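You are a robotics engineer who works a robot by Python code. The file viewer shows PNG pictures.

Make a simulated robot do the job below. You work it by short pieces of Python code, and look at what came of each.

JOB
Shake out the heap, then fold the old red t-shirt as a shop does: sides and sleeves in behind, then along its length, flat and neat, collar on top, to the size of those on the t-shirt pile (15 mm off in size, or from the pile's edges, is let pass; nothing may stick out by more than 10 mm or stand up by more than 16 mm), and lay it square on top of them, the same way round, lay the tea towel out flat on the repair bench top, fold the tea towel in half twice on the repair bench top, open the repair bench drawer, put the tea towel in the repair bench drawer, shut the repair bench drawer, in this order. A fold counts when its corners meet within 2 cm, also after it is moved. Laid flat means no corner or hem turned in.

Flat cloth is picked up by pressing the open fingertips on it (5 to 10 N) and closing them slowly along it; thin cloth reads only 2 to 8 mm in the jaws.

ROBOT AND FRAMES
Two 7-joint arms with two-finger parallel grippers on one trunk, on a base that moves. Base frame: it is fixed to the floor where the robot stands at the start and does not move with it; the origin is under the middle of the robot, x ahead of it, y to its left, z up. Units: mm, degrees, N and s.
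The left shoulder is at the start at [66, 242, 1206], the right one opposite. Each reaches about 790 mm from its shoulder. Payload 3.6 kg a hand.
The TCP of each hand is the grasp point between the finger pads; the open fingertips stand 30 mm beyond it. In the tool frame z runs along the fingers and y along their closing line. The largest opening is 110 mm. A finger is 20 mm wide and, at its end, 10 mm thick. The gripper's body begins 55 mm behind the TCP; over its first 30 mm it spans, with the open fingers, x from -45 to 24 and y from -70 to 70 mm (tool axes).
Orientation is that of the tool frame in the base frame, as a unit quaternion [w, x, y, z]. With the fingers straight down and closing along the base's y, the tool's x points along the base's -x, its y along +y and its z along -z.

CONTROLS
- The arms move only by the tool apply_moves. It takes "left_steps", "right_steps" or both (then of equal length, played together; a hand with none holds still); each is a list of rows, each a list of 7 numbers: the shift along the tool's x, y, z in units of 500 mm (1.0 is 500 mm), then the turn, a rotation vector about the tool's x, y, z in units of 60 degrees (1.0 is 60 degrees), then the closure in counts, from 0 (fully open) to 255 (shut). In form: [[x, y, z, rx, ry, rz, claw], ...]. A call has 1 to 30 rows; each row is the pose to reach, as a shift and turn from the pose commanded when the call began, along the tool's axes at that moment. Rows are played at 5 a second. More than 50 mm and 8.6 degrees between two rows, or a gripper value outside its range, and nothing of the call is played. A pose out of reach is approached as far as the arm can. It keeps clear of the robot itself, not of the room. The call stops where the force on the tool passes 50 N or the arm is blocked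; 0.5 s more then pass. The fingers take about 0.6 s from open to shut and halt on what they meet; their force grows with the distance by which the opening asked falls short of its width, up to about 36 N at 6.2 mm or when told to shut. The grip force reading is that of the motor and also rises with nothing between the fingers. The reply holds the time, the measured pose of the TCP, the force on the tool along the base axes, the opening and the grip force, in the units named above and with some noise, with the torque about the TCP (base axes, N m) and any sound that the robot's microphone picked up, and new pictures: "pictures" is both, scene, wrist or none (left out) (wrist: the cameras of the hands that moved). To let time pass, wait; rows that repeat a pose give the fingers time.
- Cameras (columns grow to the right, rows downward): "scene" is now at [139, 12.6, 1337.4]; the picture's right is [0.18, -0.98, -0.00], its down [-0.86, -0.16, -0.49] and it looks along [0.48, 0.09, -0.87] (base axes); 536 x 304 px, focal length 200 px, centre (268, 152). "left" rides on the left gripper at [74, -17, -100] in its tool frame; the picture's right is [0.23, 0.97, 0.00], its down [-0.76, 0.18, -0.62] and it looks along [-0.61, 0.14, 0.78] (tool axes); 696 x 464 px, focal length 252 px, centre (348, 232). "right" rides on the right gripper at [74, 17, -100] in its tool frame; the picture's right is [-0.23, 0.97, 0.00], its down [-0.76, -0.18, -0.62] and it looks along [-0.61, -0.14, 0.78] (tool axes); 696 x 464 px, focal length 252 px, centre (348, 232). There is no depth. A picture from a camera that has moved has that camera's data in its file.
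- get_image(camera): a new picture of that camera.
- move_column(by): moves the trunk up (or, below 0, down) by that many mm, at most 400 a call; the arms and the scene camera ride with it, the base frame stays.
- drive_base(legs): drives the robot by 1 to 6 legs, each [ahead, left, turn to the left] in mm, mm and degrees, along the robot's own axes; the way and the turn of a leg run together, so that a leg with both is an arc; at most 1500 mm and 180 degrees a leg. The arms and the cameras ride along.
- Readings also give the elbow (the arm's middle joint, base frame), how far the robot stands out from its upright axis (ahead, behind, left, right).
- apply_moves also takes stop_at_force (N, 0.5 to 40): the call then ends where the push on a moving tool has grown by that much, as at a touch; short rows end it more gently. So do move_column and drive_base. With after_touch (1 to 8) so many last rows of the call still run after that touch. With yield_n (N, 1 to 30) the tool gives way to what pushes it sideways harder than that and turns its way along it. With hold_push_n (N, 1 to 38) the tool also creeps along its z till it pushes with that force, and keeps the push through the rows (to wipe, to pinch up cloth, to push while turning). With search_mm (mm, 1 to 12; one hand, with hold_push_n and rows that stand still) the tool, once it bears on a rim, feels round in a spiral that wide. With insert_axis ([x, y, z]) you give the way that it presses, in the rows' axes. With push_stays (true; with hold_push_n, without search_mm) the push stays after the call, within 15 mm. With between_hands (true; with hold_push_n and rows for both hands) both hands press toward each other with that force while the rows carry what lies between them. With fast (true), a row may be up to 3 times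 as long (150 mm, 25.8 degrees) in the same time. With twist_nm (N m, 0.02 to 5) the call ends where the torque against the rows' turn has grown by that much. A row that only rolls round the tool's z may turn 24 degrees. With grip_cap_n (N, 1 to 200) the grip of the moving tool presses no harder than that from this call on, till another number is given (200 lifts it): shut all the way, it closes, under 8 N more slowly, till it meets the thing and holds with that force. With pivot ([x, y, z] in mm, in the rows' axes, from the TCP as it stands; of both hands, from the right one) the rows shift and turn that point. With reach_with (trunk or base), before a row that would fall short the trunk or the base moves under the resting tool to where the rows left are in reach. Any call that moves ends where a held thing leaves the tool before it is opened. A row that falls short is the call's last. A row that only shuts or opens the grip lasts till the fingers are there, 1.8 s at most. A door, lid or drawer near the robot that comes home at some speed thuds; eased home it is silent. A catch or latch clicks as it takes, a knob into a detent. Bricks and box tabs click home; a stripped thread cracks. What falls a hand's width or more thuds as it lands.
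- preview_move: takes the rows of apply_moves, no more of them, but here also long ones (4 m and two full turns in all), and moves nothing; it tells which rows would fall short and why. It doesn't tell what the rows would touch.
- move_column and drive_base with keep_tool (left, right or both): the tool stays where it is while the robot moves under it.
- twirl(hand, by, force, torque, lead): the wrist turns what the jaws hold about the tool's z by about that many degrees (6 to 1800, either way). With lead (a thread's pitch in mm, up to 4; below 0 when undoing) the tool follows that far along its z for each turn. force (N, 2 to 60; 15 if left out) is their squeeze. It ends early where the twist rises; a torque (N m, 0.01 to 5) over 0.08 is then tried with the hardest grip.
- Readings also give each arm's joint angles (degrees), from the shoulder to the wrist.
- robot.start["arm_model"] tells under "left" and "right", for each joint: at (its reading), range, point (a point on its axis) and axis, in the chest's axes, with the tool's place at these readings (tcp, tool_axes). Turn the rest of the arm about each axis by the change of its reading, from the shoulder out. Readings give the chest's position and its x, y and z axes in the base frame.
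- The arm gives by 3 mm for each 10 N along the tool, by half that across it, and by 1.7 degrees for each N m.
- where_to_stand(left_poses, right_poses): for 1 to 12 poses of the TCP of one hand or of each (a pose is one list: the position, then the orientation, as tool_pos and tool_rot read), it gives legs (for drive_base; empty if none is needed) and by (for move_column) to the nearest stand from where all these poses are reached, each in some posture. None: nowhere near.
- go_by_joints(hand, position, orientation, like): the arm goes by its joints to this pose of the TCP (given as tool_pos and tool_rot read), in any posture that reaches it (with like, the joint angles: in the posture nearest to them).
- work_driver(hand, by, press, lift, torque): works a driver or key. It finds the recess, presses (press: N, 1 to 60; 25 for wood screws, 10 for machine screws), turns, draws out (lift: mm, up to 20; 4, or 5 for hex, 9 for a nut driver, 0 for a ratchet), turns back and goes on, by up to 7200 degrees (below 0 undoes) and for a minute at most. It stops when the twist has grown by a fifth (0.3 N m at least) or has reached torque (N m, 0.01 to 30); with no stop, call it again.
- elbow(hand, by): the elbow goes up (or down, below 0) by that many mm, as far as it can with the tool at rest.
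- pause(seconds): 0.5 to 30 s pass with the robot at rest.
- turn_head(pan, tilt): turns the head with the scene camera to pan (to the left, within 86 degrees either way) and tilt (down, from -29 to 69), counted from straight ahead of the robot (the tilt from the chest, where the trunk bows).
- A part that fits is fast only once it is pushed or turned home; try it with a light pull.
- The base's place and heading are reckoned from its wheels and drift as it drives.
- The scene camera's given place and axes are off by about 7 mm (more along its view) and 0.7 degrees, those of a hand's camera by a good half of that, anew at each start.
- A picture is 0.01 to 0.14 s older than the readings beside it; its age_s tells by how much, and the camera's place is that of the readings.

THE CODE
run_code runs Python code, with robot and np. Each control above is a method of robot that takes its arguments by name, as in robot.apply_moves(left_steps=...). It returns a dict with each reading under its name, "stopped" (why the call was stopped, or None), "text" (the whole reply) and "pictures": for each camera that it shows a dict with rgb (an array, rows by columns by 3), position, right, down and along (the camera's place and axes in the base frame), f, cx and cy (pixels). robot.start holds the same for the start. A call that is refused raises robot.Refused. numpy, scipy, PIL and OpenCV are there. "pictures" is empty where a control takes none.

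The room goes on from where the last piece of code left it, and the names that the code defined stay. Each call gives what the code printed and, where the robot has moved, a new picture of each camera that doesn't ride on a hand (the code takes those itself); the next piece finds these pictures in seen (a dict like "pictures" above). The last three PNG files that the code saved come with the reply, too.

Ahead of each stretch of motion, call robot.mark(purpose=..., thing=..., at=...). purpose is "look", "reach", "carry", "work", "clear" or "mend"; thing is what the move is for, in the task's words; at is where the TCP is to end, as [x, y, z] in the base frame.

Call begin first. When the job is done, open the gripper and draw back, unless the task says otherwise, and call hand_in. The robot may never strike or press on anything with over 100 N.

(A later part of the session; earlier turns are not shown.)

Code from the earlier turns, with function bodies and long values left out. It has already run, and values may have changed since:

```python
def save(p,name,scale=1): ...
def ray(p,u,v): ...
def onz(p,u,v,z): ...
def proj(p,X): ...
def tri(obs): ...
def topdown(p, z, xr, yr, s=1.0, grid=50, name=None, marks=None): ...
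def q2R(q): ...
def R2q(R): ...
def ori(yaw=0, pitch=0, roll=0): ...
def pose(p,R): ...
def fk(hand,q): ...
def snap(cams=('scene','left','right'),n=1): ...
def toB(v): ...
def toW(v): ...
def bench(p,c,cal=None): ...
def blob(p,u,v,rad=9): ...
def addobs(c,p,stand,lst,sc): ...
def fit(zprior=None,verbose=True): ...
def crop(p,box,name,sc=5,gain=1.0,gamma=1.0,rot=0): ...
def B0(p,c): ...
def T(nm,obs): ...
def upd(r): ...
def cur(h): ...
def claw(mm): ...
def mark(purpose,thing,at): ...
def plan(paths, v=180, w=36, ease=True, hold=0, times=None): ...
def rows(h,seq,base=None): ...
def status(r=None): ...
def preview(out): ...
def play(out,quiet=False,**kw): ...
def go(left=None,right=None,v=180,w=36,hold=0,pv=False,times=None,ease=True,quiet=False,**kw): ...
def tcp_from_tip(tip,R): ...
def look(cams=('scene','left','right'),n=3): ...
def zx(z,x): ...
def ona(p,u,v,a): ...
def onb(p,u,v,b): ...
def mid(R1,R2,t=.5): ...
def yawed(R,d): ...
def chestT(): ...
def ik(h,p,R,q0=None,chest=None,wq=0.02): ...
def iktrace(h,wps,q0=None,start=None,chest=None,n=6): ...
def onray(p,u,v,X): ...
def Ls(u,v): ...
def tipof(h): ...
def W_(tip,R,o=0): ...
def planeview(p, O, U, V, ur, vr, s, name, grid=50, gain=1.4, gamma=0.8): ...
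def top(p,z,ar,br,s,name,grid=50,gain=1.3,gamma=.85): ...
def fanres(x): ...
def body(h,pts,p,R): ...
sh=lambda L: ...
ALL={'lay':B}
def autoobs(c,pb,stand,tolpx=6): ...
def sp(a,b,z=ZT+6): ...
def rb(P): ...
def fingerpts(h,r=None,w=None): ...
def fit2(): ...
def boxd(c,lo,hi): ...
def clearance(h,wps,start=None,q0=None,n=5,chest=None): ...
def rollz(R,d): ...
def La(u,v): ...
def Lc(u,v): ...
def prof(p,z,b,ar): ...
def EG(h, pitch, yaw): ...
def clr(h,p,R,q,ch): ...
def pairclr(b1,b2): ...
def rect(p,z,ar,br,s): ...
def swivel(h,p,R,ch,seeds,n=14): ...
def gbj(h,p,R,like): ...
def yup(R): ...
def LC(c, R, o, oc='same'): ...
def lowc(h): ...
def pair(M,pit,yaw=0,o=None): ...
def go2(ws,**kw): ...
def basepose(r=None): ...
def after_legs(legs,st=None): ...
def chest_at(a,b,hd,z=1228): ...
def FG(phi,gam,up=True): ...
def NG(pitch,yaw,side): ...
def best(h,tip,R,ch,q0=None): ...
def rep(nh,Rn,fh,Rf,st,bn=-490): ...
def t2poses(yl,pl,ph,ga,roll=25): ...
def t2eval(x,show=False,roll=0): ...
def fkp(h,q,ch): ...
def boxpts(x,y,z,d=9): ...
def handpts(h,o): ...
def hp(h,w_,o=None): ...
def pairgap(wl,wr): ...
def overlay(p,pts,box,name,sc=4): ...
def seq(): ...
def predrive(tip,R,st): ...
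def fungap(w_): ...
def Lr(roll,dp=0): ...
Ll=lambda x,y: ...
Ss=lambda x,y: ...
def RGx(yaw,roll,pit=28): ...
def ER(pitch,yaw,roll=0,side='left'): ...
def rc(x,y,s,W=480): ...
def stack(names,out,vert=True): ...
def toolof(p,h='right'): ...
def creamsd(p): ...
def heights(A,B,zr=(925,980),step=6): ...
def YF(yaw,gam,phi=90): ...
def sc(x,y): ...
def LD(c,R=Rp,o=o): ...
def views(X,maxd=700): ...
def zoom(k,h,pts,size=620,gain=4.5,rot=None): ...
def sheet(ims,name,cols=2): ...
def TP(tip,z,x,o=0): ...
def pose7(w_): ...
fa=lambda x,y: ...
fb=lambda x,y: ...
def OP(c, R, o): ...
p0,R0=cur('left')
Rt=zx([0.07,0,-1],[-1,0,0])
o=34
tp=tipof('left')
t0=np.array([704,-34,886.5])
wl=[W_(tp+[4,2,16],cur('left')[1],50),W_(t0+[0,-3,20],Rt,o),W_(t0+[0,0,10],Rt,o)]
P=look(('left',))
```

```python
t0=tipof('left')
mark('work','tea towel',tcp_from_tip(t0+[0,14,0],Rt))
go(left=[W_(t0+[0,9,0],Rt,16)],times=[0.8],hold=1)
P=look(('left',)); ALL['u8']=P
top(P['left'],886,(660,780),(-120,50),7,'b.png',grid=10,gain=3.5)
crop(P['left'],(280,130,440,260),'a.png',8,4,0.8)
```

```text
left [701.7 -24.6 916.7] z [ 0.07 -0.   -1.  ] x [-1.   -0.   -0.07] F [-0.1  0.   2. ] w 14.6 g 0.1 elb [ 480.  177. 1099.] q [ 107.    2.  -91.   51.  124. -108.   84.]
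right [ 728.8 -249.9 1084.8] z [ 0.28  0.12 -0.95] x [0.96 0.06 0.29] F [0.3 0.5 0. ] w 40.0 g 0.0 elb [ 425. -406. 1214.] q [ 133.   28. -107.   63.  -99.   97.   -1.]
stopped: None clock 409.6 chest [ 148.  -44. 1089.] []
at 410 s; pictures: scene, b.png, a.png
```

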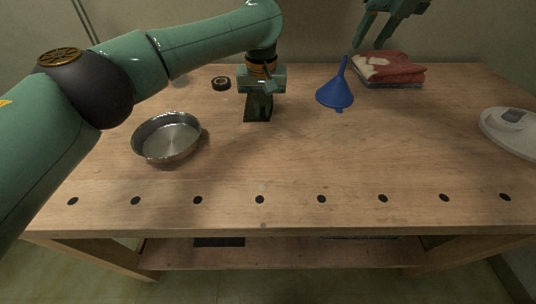

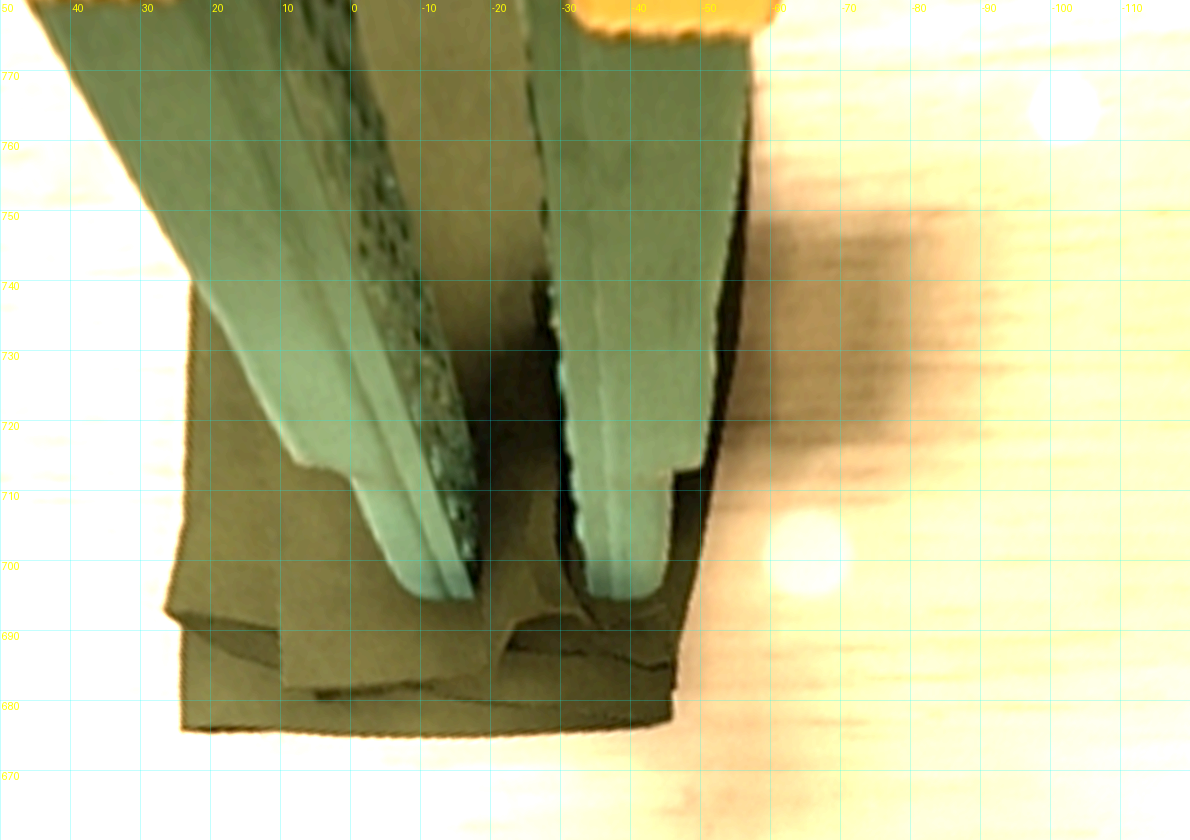

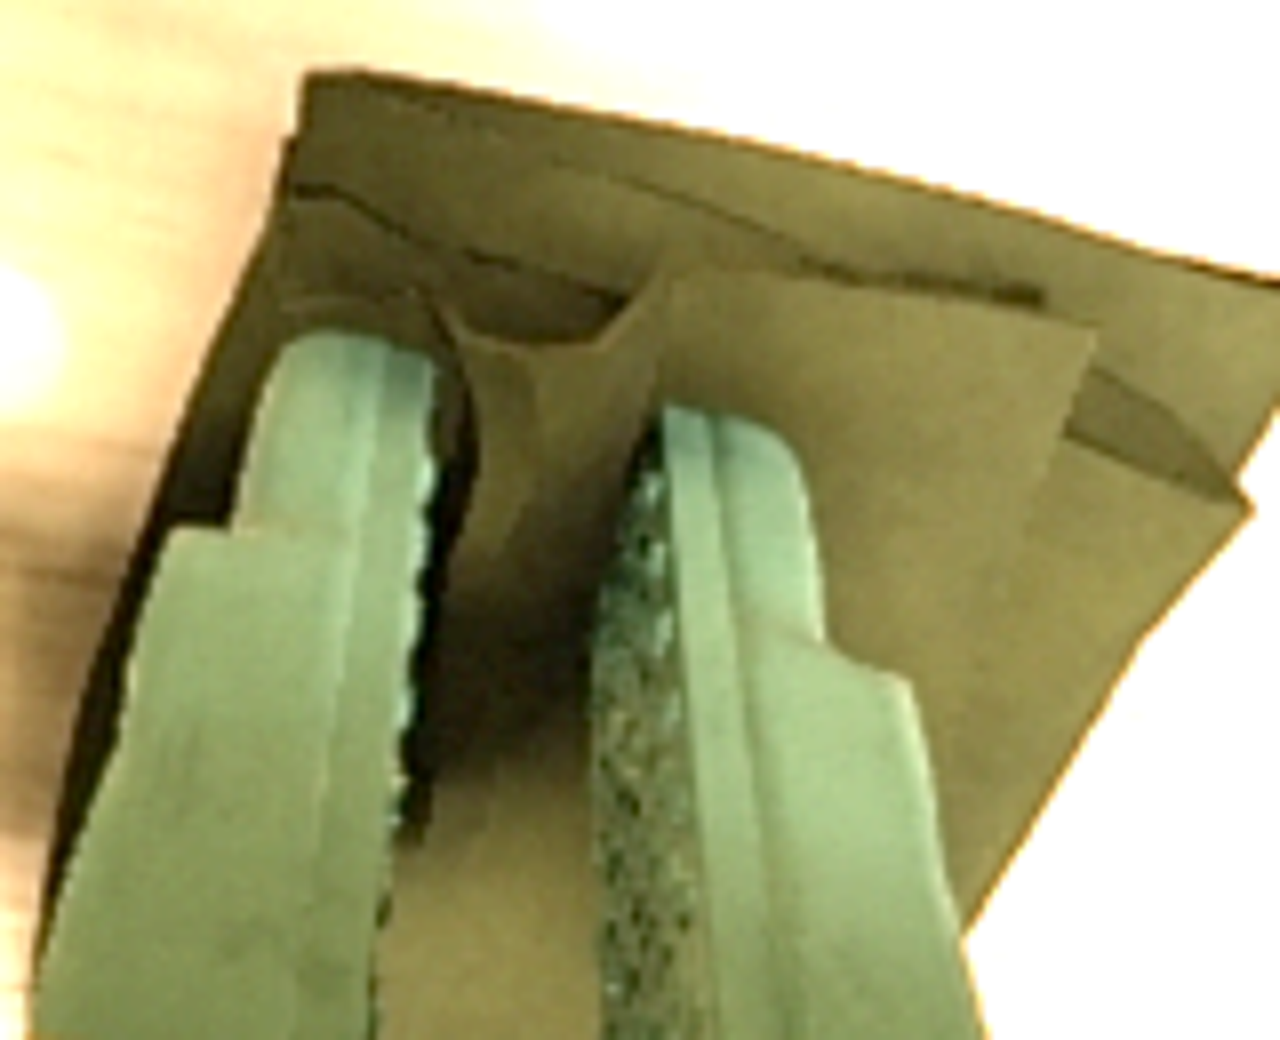

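```python
t0=tipof('left')
mark('work','tea towel',tcp_from_tip(t0+[0,3,0],Rt))
play({'left':[(tcp_from_tip(t0+[0,d,0],Rt),Rt,255) for d in (1,2.5,3,3)]})
mark('carry','tea towel',tcp_from_tip(t0+[-25,-15,25],Rt))
go(left=[W_(t0+[-5,0,12],Rt,0),W_(t0+[-25,-15,28],Rt,0)],v=50,hold=1)
P=look(); ALL['u9']=P
crop(P['left'],(230,60,520,280),'a.png',5,4,0.8)
u,v=proj(P['scene'],[760,-20,890])[:2]
crop(P['scene'],(int(u)-50,int(v)-50,int(u)+50,int(v)+35),'c.png',12,2.6,0.8)
```

```text
left [701.4 -21.8 917.2] z [ 0.07 -0.   -1.  ] x [-1.   -0.   -0.07] F [0.4 0.  2.5] w 2.4 g 36.3 elb [ 481.  182. 1099.] q [ 107.    2.  -90.   52.  124. -107.   85.]
right [ 728.8 -250.1 1084.7] z [ 0.28  0.12 -0.95] x [0.96 0.06 0.29] F [0.4 0.1 0.2] w 40.0 g 0.1 elb [ 425. -406. 1214.] q [ 133.   28. -107.   63.  -99.   97.   -1.]
stopped: None clock 410.6 chest [ 148.  -44. 1089.] []
left [677.4 -39.1 944. ] z [ 0.07 -0.   -1.  ] x [-1.    0.01 -0.07] F [0.  0.9 0.4] w 2.4 g 35.5 elb [ 479.  184. 1117.] q [ 110.    3.  -91.   59.  128. -110.   92.]
right [ 728.9 -249.9 1084.7] z [ 0.28  0.12 -0.95] x [0.96 0.06 0.29] F [0.4 0.1 0. ] w 40.0 g 0.0 elb [ 425. -406. 1214.] q [ 133.   28. -107.   63.  -99.   97.   -1.]
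stopped: None clock 412.0 chest [ 148.  -44. 1089.] []
at 412 s; pictures: scene, a.png, c.png
```

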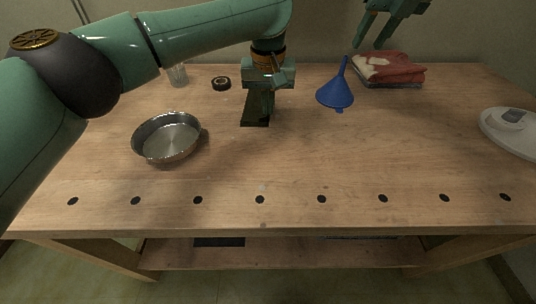

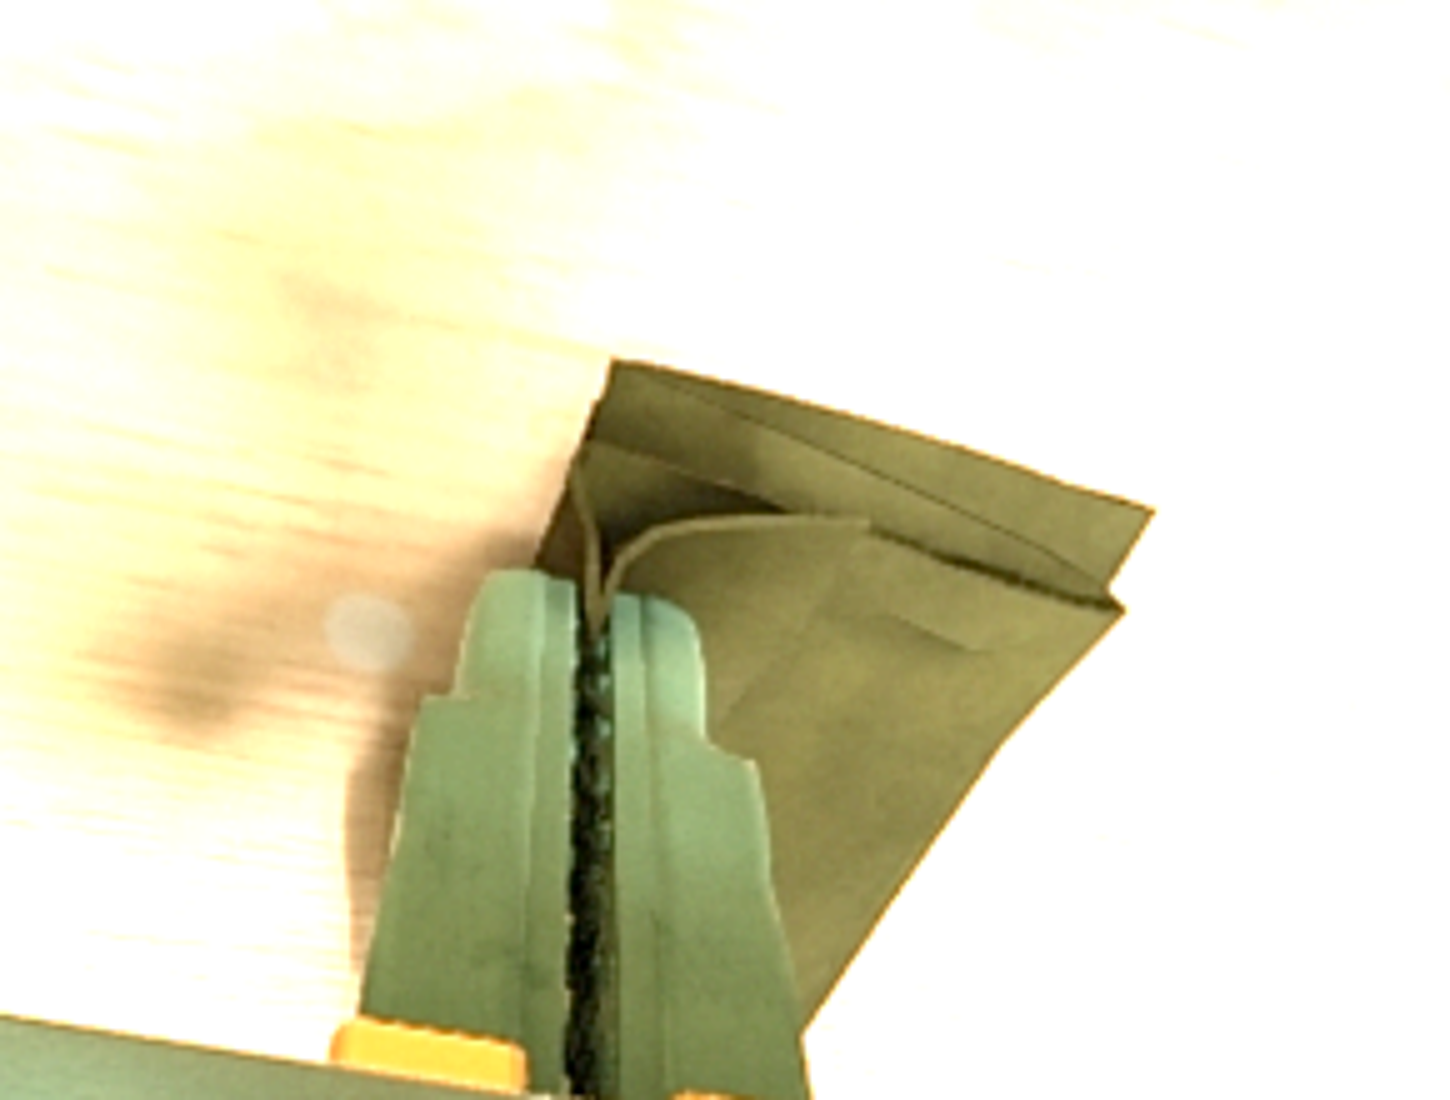

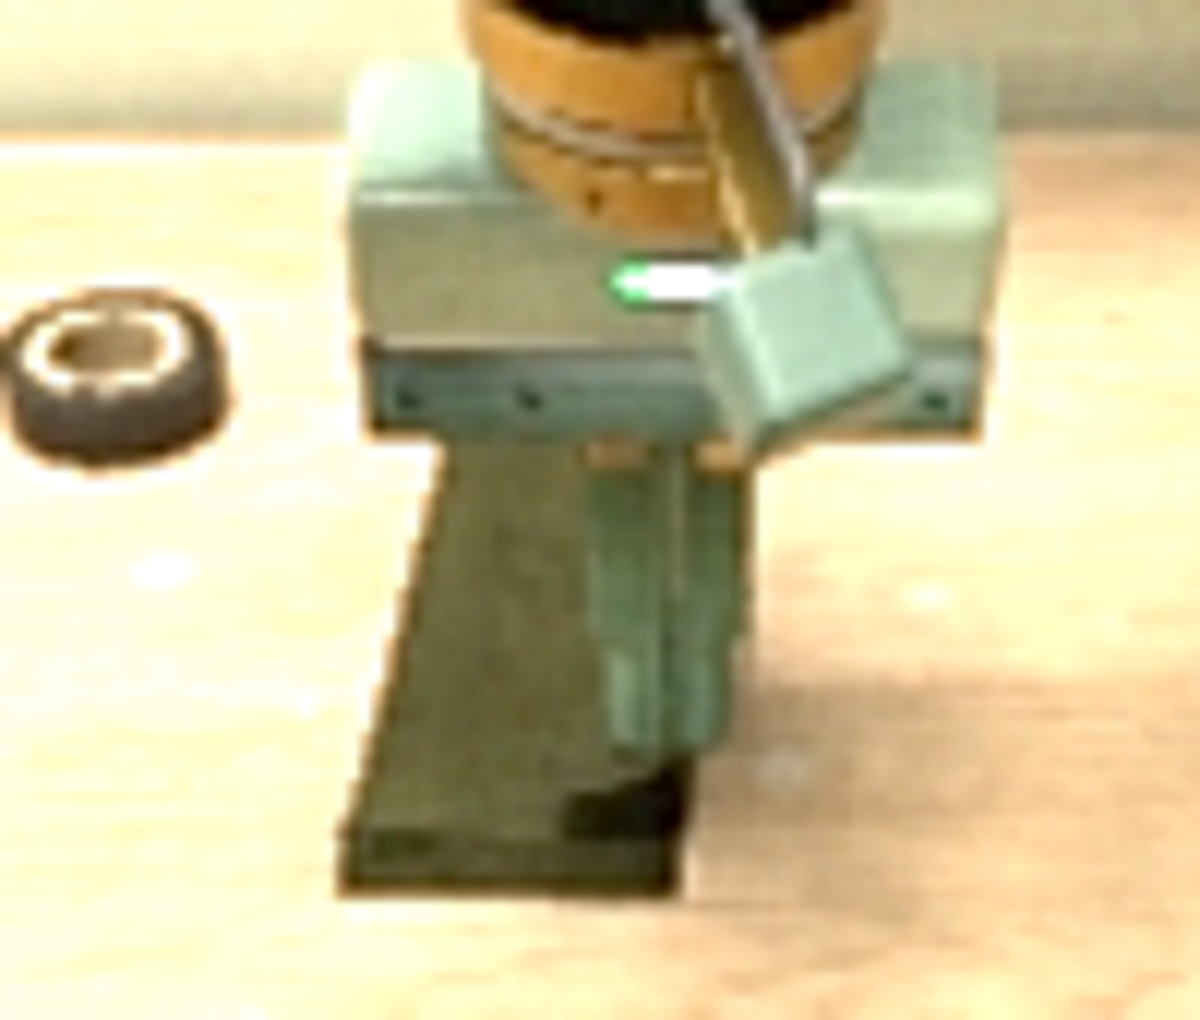

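```python
RL=zx([0.07,0,-1],[-1,0.15,0]); RR=zx([0.10,0.04,-1],[1,0,0])
pr,Rr0=cur('right')
wl=[W_([560,-36,904],Rt,0),W_([428,-30,903],RL,0)]
wr=[(np.array([735,-195,1060.]),mid(Rr0,RR,0.4),40),W_([735,-45,935],RR,40)]
clearance('left',wl,n=4); clearance('right',wr,n=5)
print([pairgap(a_,b_) for a_,b_ in zip(wl,wr)])
ok=go(left=wl,right=wr,v=130,pv=True)
```

```text
left [558. -36. 934.] q [ 114.   14.  -95.   96.  128. -104.  114.] err 0.0 elb [ 474.  244. 1135.] fan/funnel/bench/other [484. 158.  99. 102.]
left [426. -30. 933.] q [ 119.   15.  -95.  123.  128. -100.  129.] err 0.0 elb [ 467.  252. 1159.] fan/funnel/bench/other [485. 228.  98. 103.]
right [ 735. -195. 1060.] q [ 129.   17. -108.   55.  -98.  100.    2.] err 0.0 elb [ 447. -354. 1206.] fan/funnel/bench/other [178.  56. 214.  41.]
right [732. -46. 965.] q [ 116.  -12. -110.   25.  -98.  103.    3.] err 0.0 elb [ 462. -197. 1136.] fan/funnel/bench/other [226.  78. 126.  41.]
[100.1, 203.4]
rows 12
PREVIEW every row is in reach
at 412 s; pictures: scene
```

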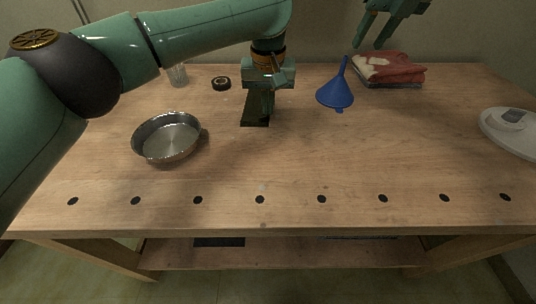

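```python
wr=[(np.array([722,-195,1060.]),mid(Rr0,RR,0.4),40),W_([724,-48,935],RR,40)]
mark('carry','tea towel',wl[-1][0])
go(left=wl,right=wr,v=130,hold=1)
P=look(); ALL['v0']=P
crop(P['right'],(170,0,560,300),'a.png',3.6,4,0.85)
top(P['right'],887,(620,800),(-120,60),6,'b.png',grid=10,gain=4.5)
top(P['scene'],886,(380,800),(-220,140),3,'c.png',grid=20,gain=2.6)
```

```text
left [425.4 -31.  933.3] z [ 0.07 -0.   -1.  ] x [-0.99  0.14 -0.07] F [0.1 0.8 0.4] w 2.4 g 36.1 elb [ 467.  251. 1162.] q [120.  15. -95. 124. 128. -99. 130.]
right [720.9 -49.9 964.4] z [ 0.1   0.04 -0.99] x [0.99 0.   0.1 ] F [0.  0.1 0.1] w 40.0 g 0.1 elb [ 467. -229. 1149.] q [ 118.   -6. -109.   39.  -99.  100.   11.]
stopped: None clock 415.1 chest [ 148.  -44. 1089.] []
at 415 s; pictures: scene, a.png, b.png, c.png
```

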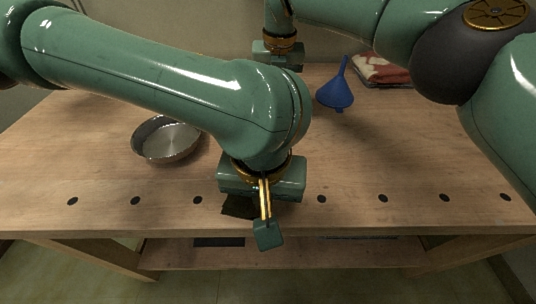

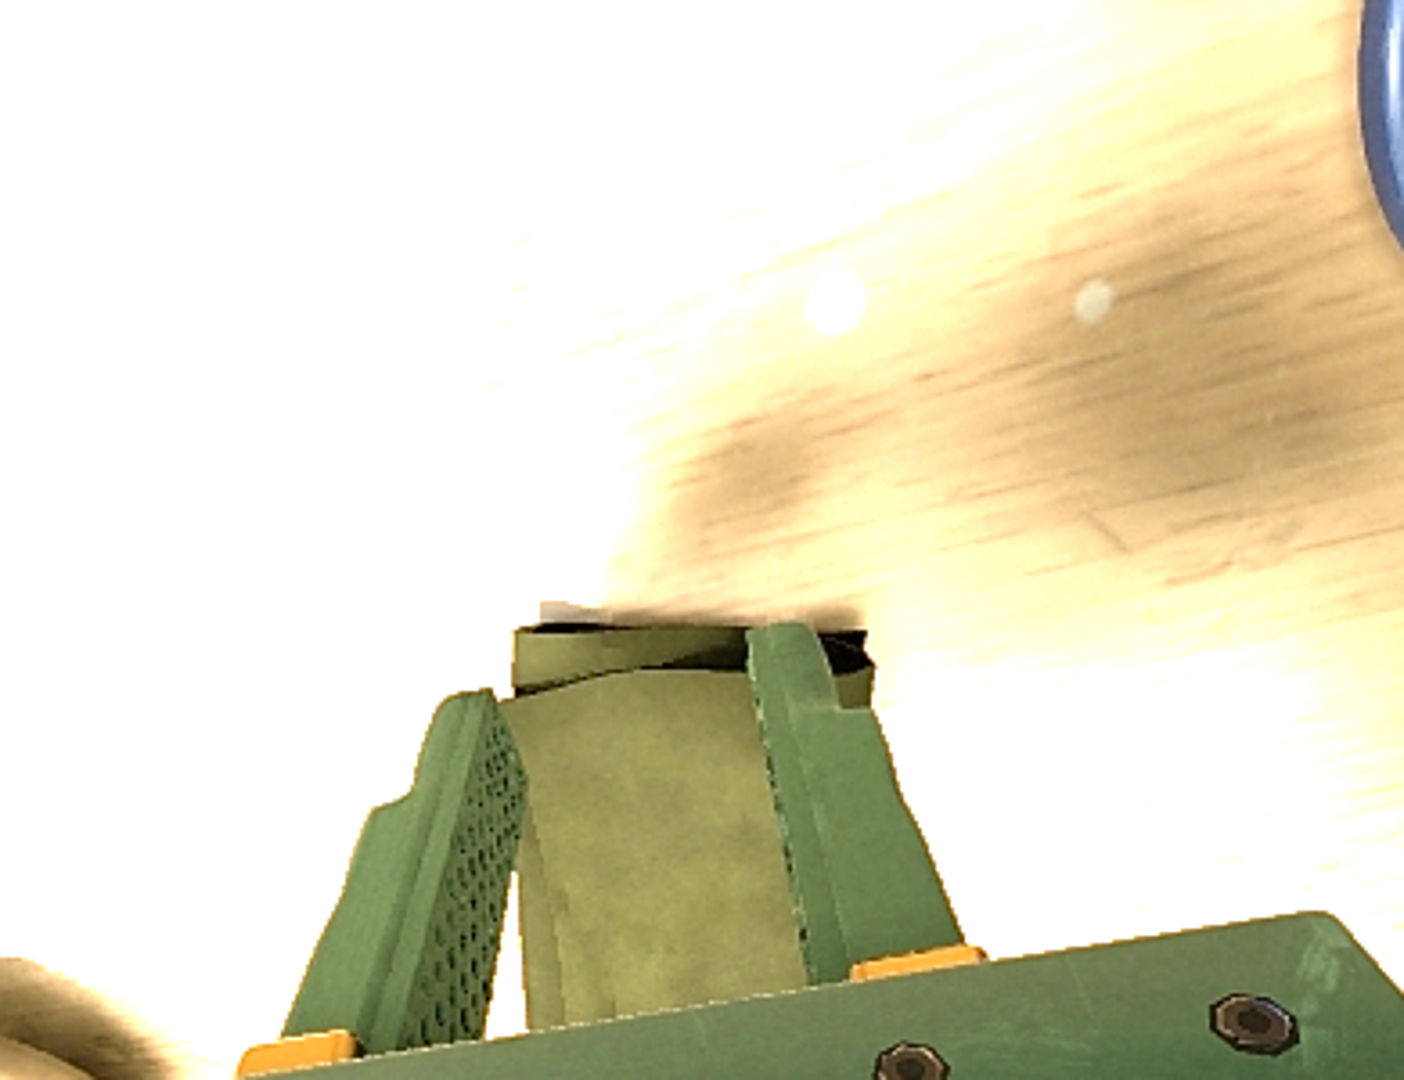

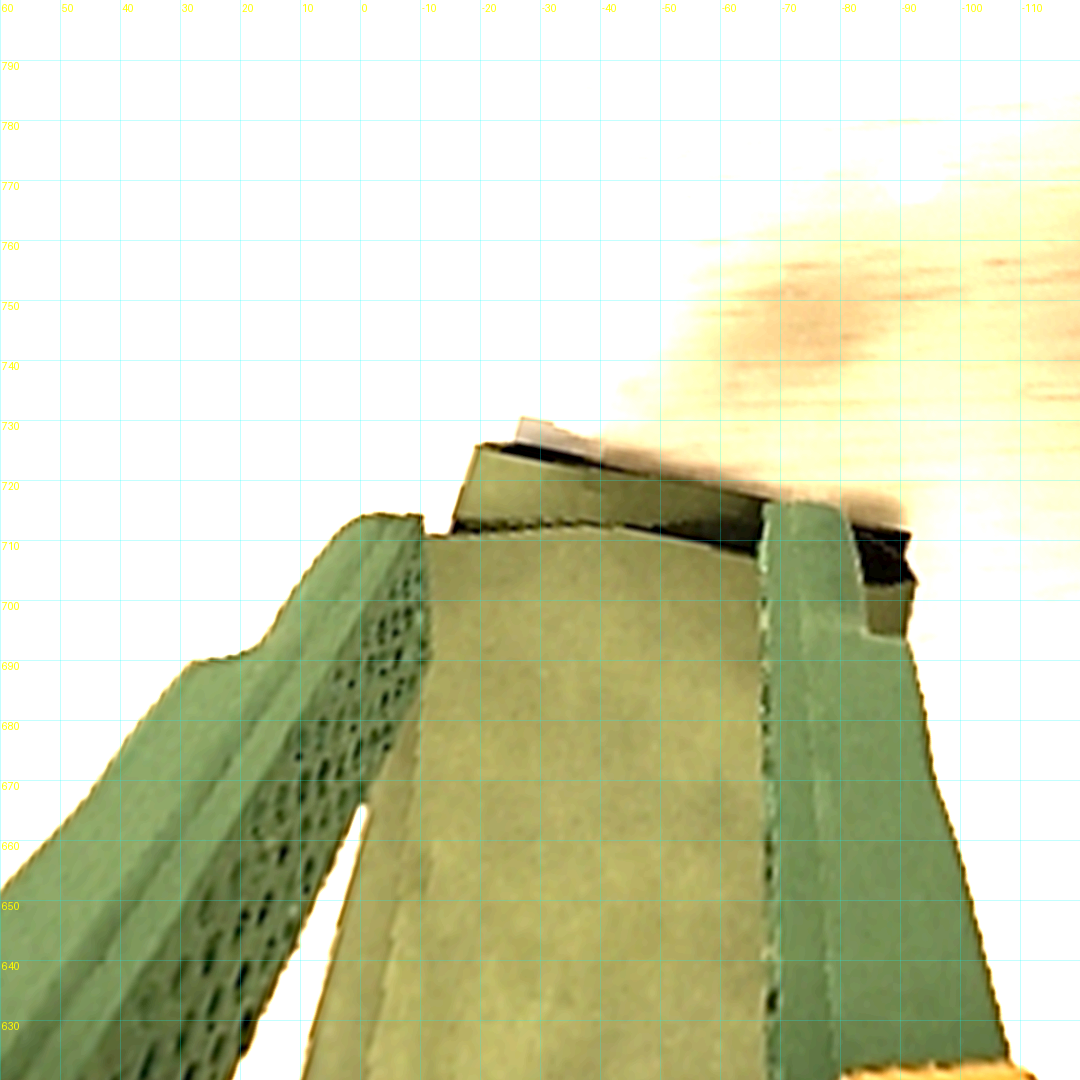

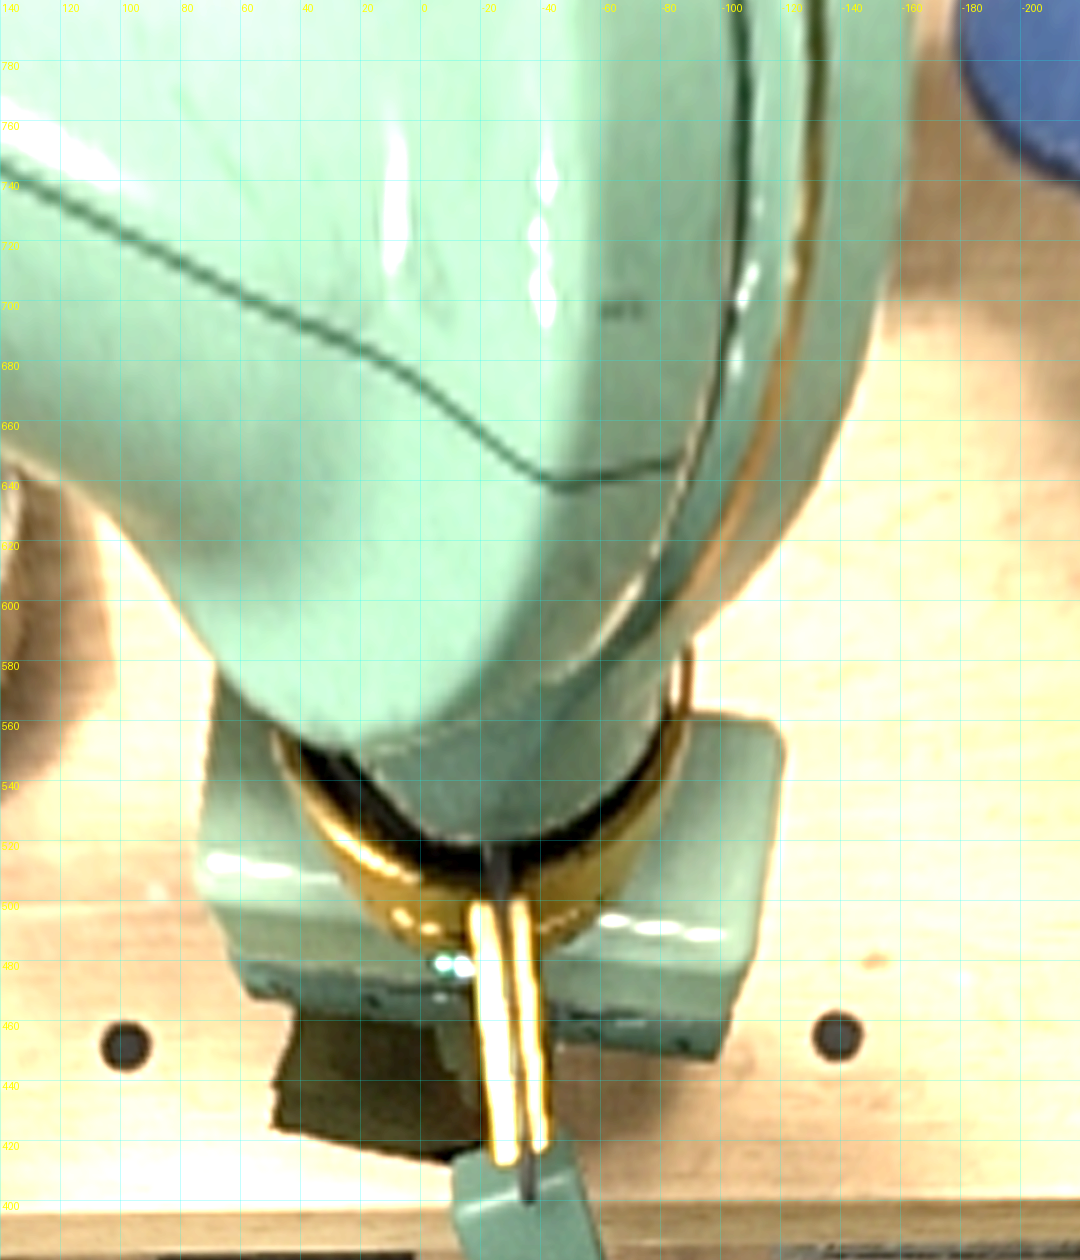

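```python
RR=zx([0.07,-0.015,-1],[1,-0.2,0]); o=34
t0=np.array([696,-63.5,892.])
wr=[W_(t0+[4,2,24],RR,o),W_(t0+[0,0,11],RR,o)]
mark('reach','tea towel',tcp_from_tip(t0,RR))
go(right=wr,v=70,hold=1)
P=look(('right',)); ALL['v1']=P
top(P['right'],895,(640,760),(-130,20),7,'a.png',grid=10,gain=4.5)
A,B=ALL['v0']['right'],P['right']
```

```text
left [425.5 -31.  933.2] z [ 0.07 -0.   -1.  ] x [-0.99  0.14 -0.07] F [0.2 0.8 0.4] w 2.4 g 35.9 elb [ 467.  251. 1162.] q [120.  15. -95. 124. 128. -99. 130.]
right [694.3 -61.9 933.1] z [ 0.07 -0.01 -1.  ] x [ 0.98 -0.2   0.07] F [-0.1  0.1  0. ] w 33.0 g 0.1 elb [ 472. -259. 1146.] q [ 118.    0. -109.   53. -101.   98.   32.]
stopped: None clock 416.3 chest [ 148.  -44. 1089.] []
at 416 s; pictures: scene, a.png
```

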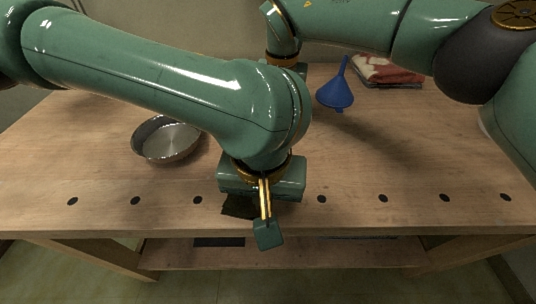

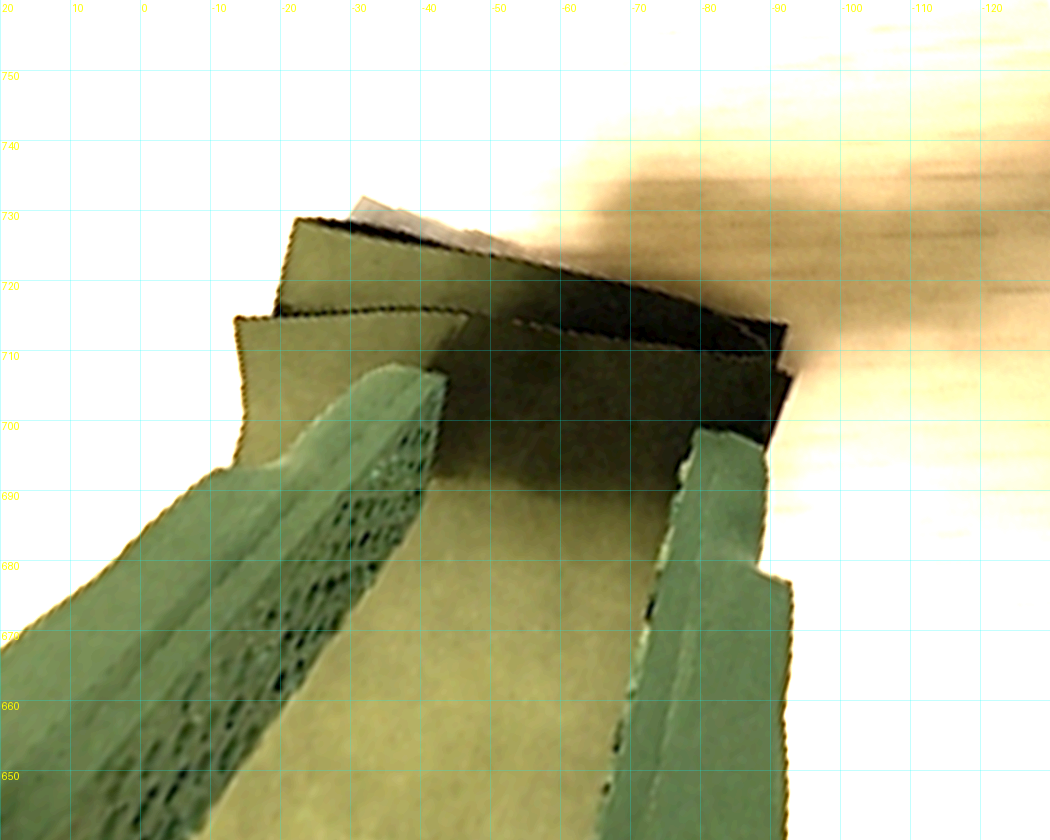

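```python
t0=np.array([698,-64,886.])
go(right=[W_(t0,RR,o)],v=15,stop_at_force=2,hold=2)
print(tipof('right'))
r=upd(robot.pause(seconds=0.5)); status()
P=look(('right',)); ALL['v2']=P
top(P['right'],890,(640,760),(-130,20),7,'a.png',grid=10,gain=4.5)
```

```text
left [425.2 -31.  933.3] z [ 0.07 -0.   -1.  ] x [-0.99  0.14 -0.07] F [0.2 0.9 0.4] w 2.4 g 36.2 elb [ 467.  251. 1162.] q [120.  15. -95. 124. 128. -99. 130.]
right [695.  -63.4 921. ] z [ 0.07 -0.02 -1.  ] x [ 0.98 -0.2   0.07] F [0.5 0.4 1.1] w 33.0 g 0.2 elb [ 473. -260. 1140.] q [ 117.    0. -110.   54. -101.   96.   32.]
stopped: stopped in row 6 (right hand): the force on the tool changed by as much as was asked; the commanded pose now lies on the row's line, as far along as the tool got clock 418.1 chest [ 148.  -44. 1089.] []
[697.13505608 -63.8939677  891.08264132]
left [425.3 -31.  933.3] z [ 0.07 -0.   -1.  ] x [-0.99  0.14 -0.07] F [0.  0.8 0.4] w 2.4 g 35.6 elb [ 467.  251. 1162.] q [120.  15. -95. 124. 128. -99. 130.]
right [695.1 -63.3 920.9] z [ 0.07 -0.02 -1.  ] x [ 0.98 -0.2   0.07] F [0.2 0.3 1.2] w 33.0 g 0.6 elb [ 473. -260. 1140.] q [ 117.    0. -110.   54. -101.   96.   32.]
stopped: None clock 418.6 chest [ 148.  -44. 1089.] []
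at 419 s; pictures: scene, a.png
```

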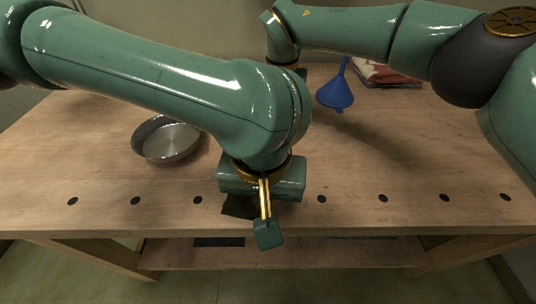

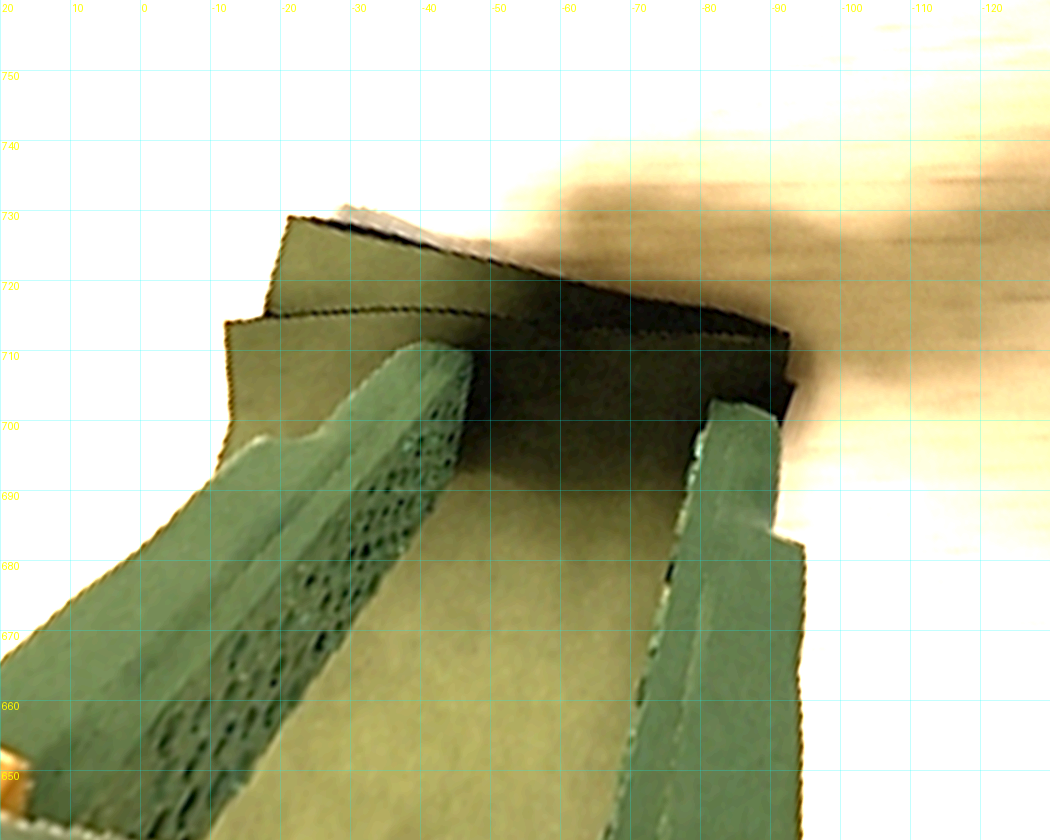

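```python
t0=tipof('right'); yy=RR.apply([0,1,0]); yy=yy if yy[1]>0 else -yy; yy[2]=0
mark('work','tea towel',tcp_from_tip(t0+12*yy,RR))
go(right=[W_(t0+8*yy,RR,16)],times=[0.8],hold=1)
P=look(('right',)); ALL['v3']=P
top(P['right'],890,(640,760),(-130,20),7,'a.png',grid=10,gain=6)
crop(P['right'],(270,120,430,250),'b.png',8,6,0.8)
```

```text
left [425.2 -31.  933.3] z [ 0.07 -0.   -1.  ] x [-0.99  0.14 -0.07] F [0.1 0.8 0.4] w 2.4 g 36.0 elb [ 467.  251. 1162.] q [120.  15. -95. 124. 128. -99. 130.]
right [696.7 -55.9 921.1] z [ 0.07 -0.02 -1.  ] x [ 0.98 -0.2   0.07] F [-0.3 -0.6  1.8] w 14.6 g 0.7 elb [ 472. -250. 1138.] q [ 116.   -2. -110.   51. -101.   97.   31.]
stopped: None clock 419.7 chest [ 148.  -44. 1089.] []
at 420 s; pictures: scene, a.png, b.png
```

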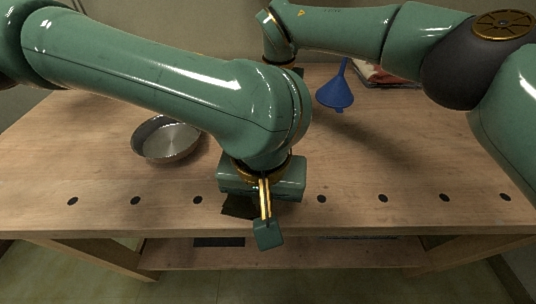

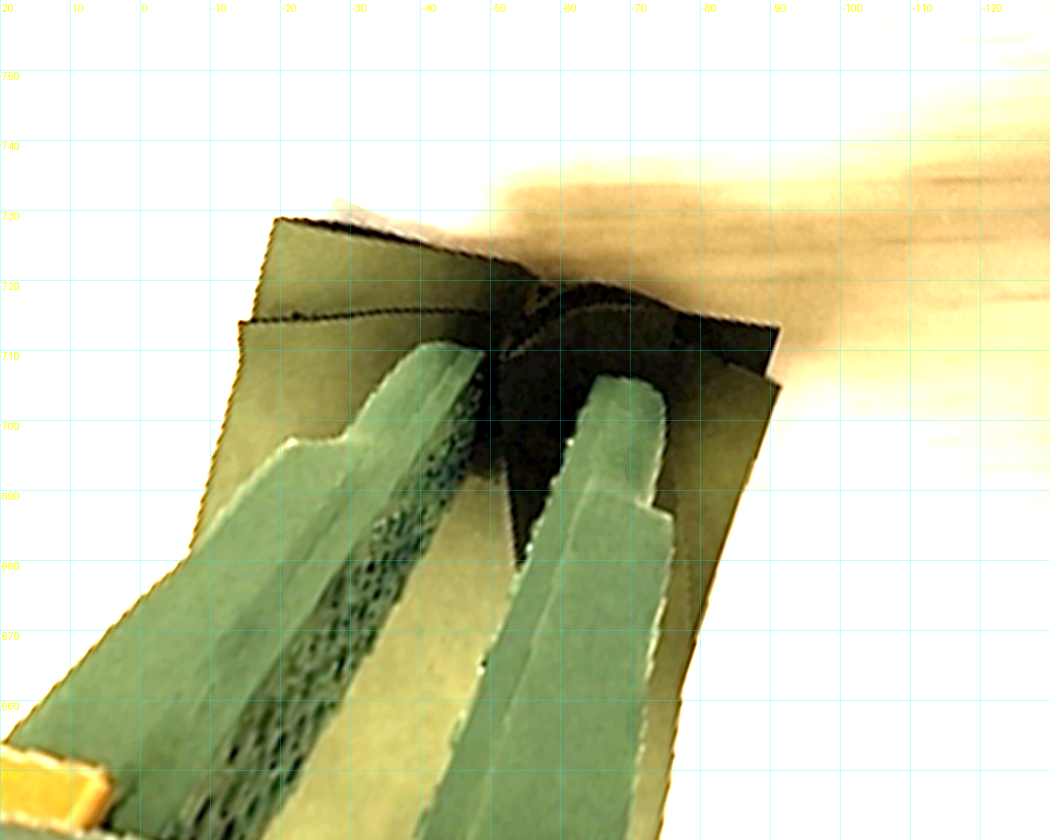

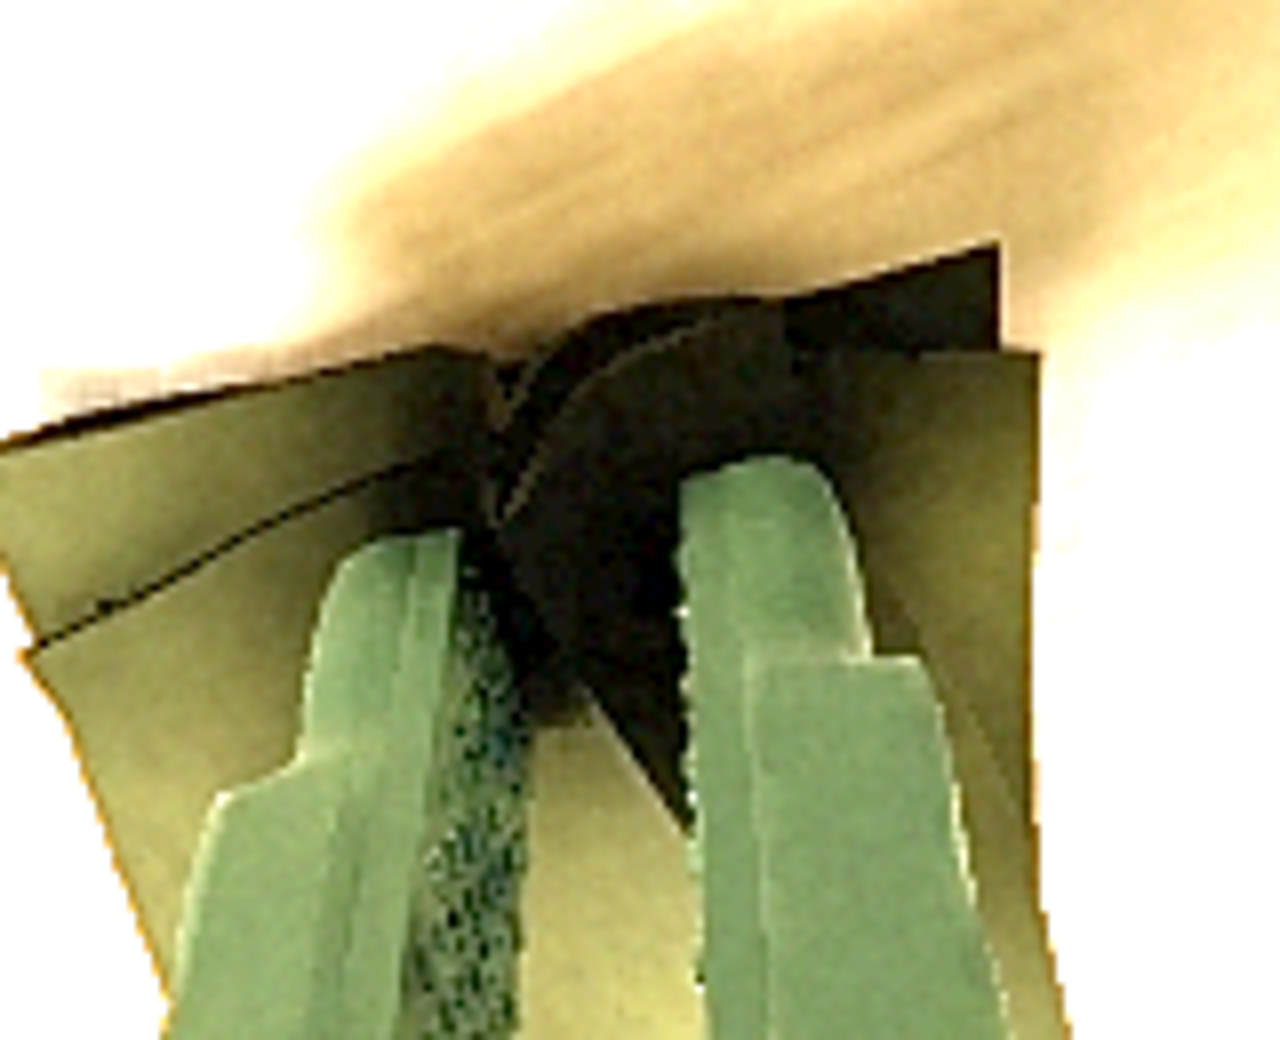

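```python
t0=tipof('right')
mark('mend','tea towel',tcp_from_tip(t0+[0,0,3.5],RR))
go(right=[W_(t0+[0,0,3.5],RR,None)],times=[0.4],hold=1)
P=look(('right',)); ALL['v4']=P
top(P['right'],890,(640,760),(-130,20),7,'a.png',grid=10,gain=6)
crop(P['right'],(270,120,430,250),'b.png',8,8,0.7)
```

```text
left [425.4 -30.9 933.3] z [ 0.07 -0.   -1.  ] x [-0.99  0.14 -0.07] F [0.  0.8 0.3] w 2.4 g 35.3 elb [ 467.  251. 1162.] q [120.  15. -95. 124. 128. -99. 130.]
right [696.9 -55.9 923.9] z [ 0.07 -0.02 -1.  ] x [ 0.98 -0.2   0.07] F [ 0.1  0.1 -0.1] w 14.4 g 0.0 elb [ 472. -250. 1139.] q [ 116.   -2. -110.   51. -101.   97.   31.]
stopped: None clock 420.4 chest [ 148.  -44. 1089.] []
at 420 s; pictures: scene, a.png, b.png
```

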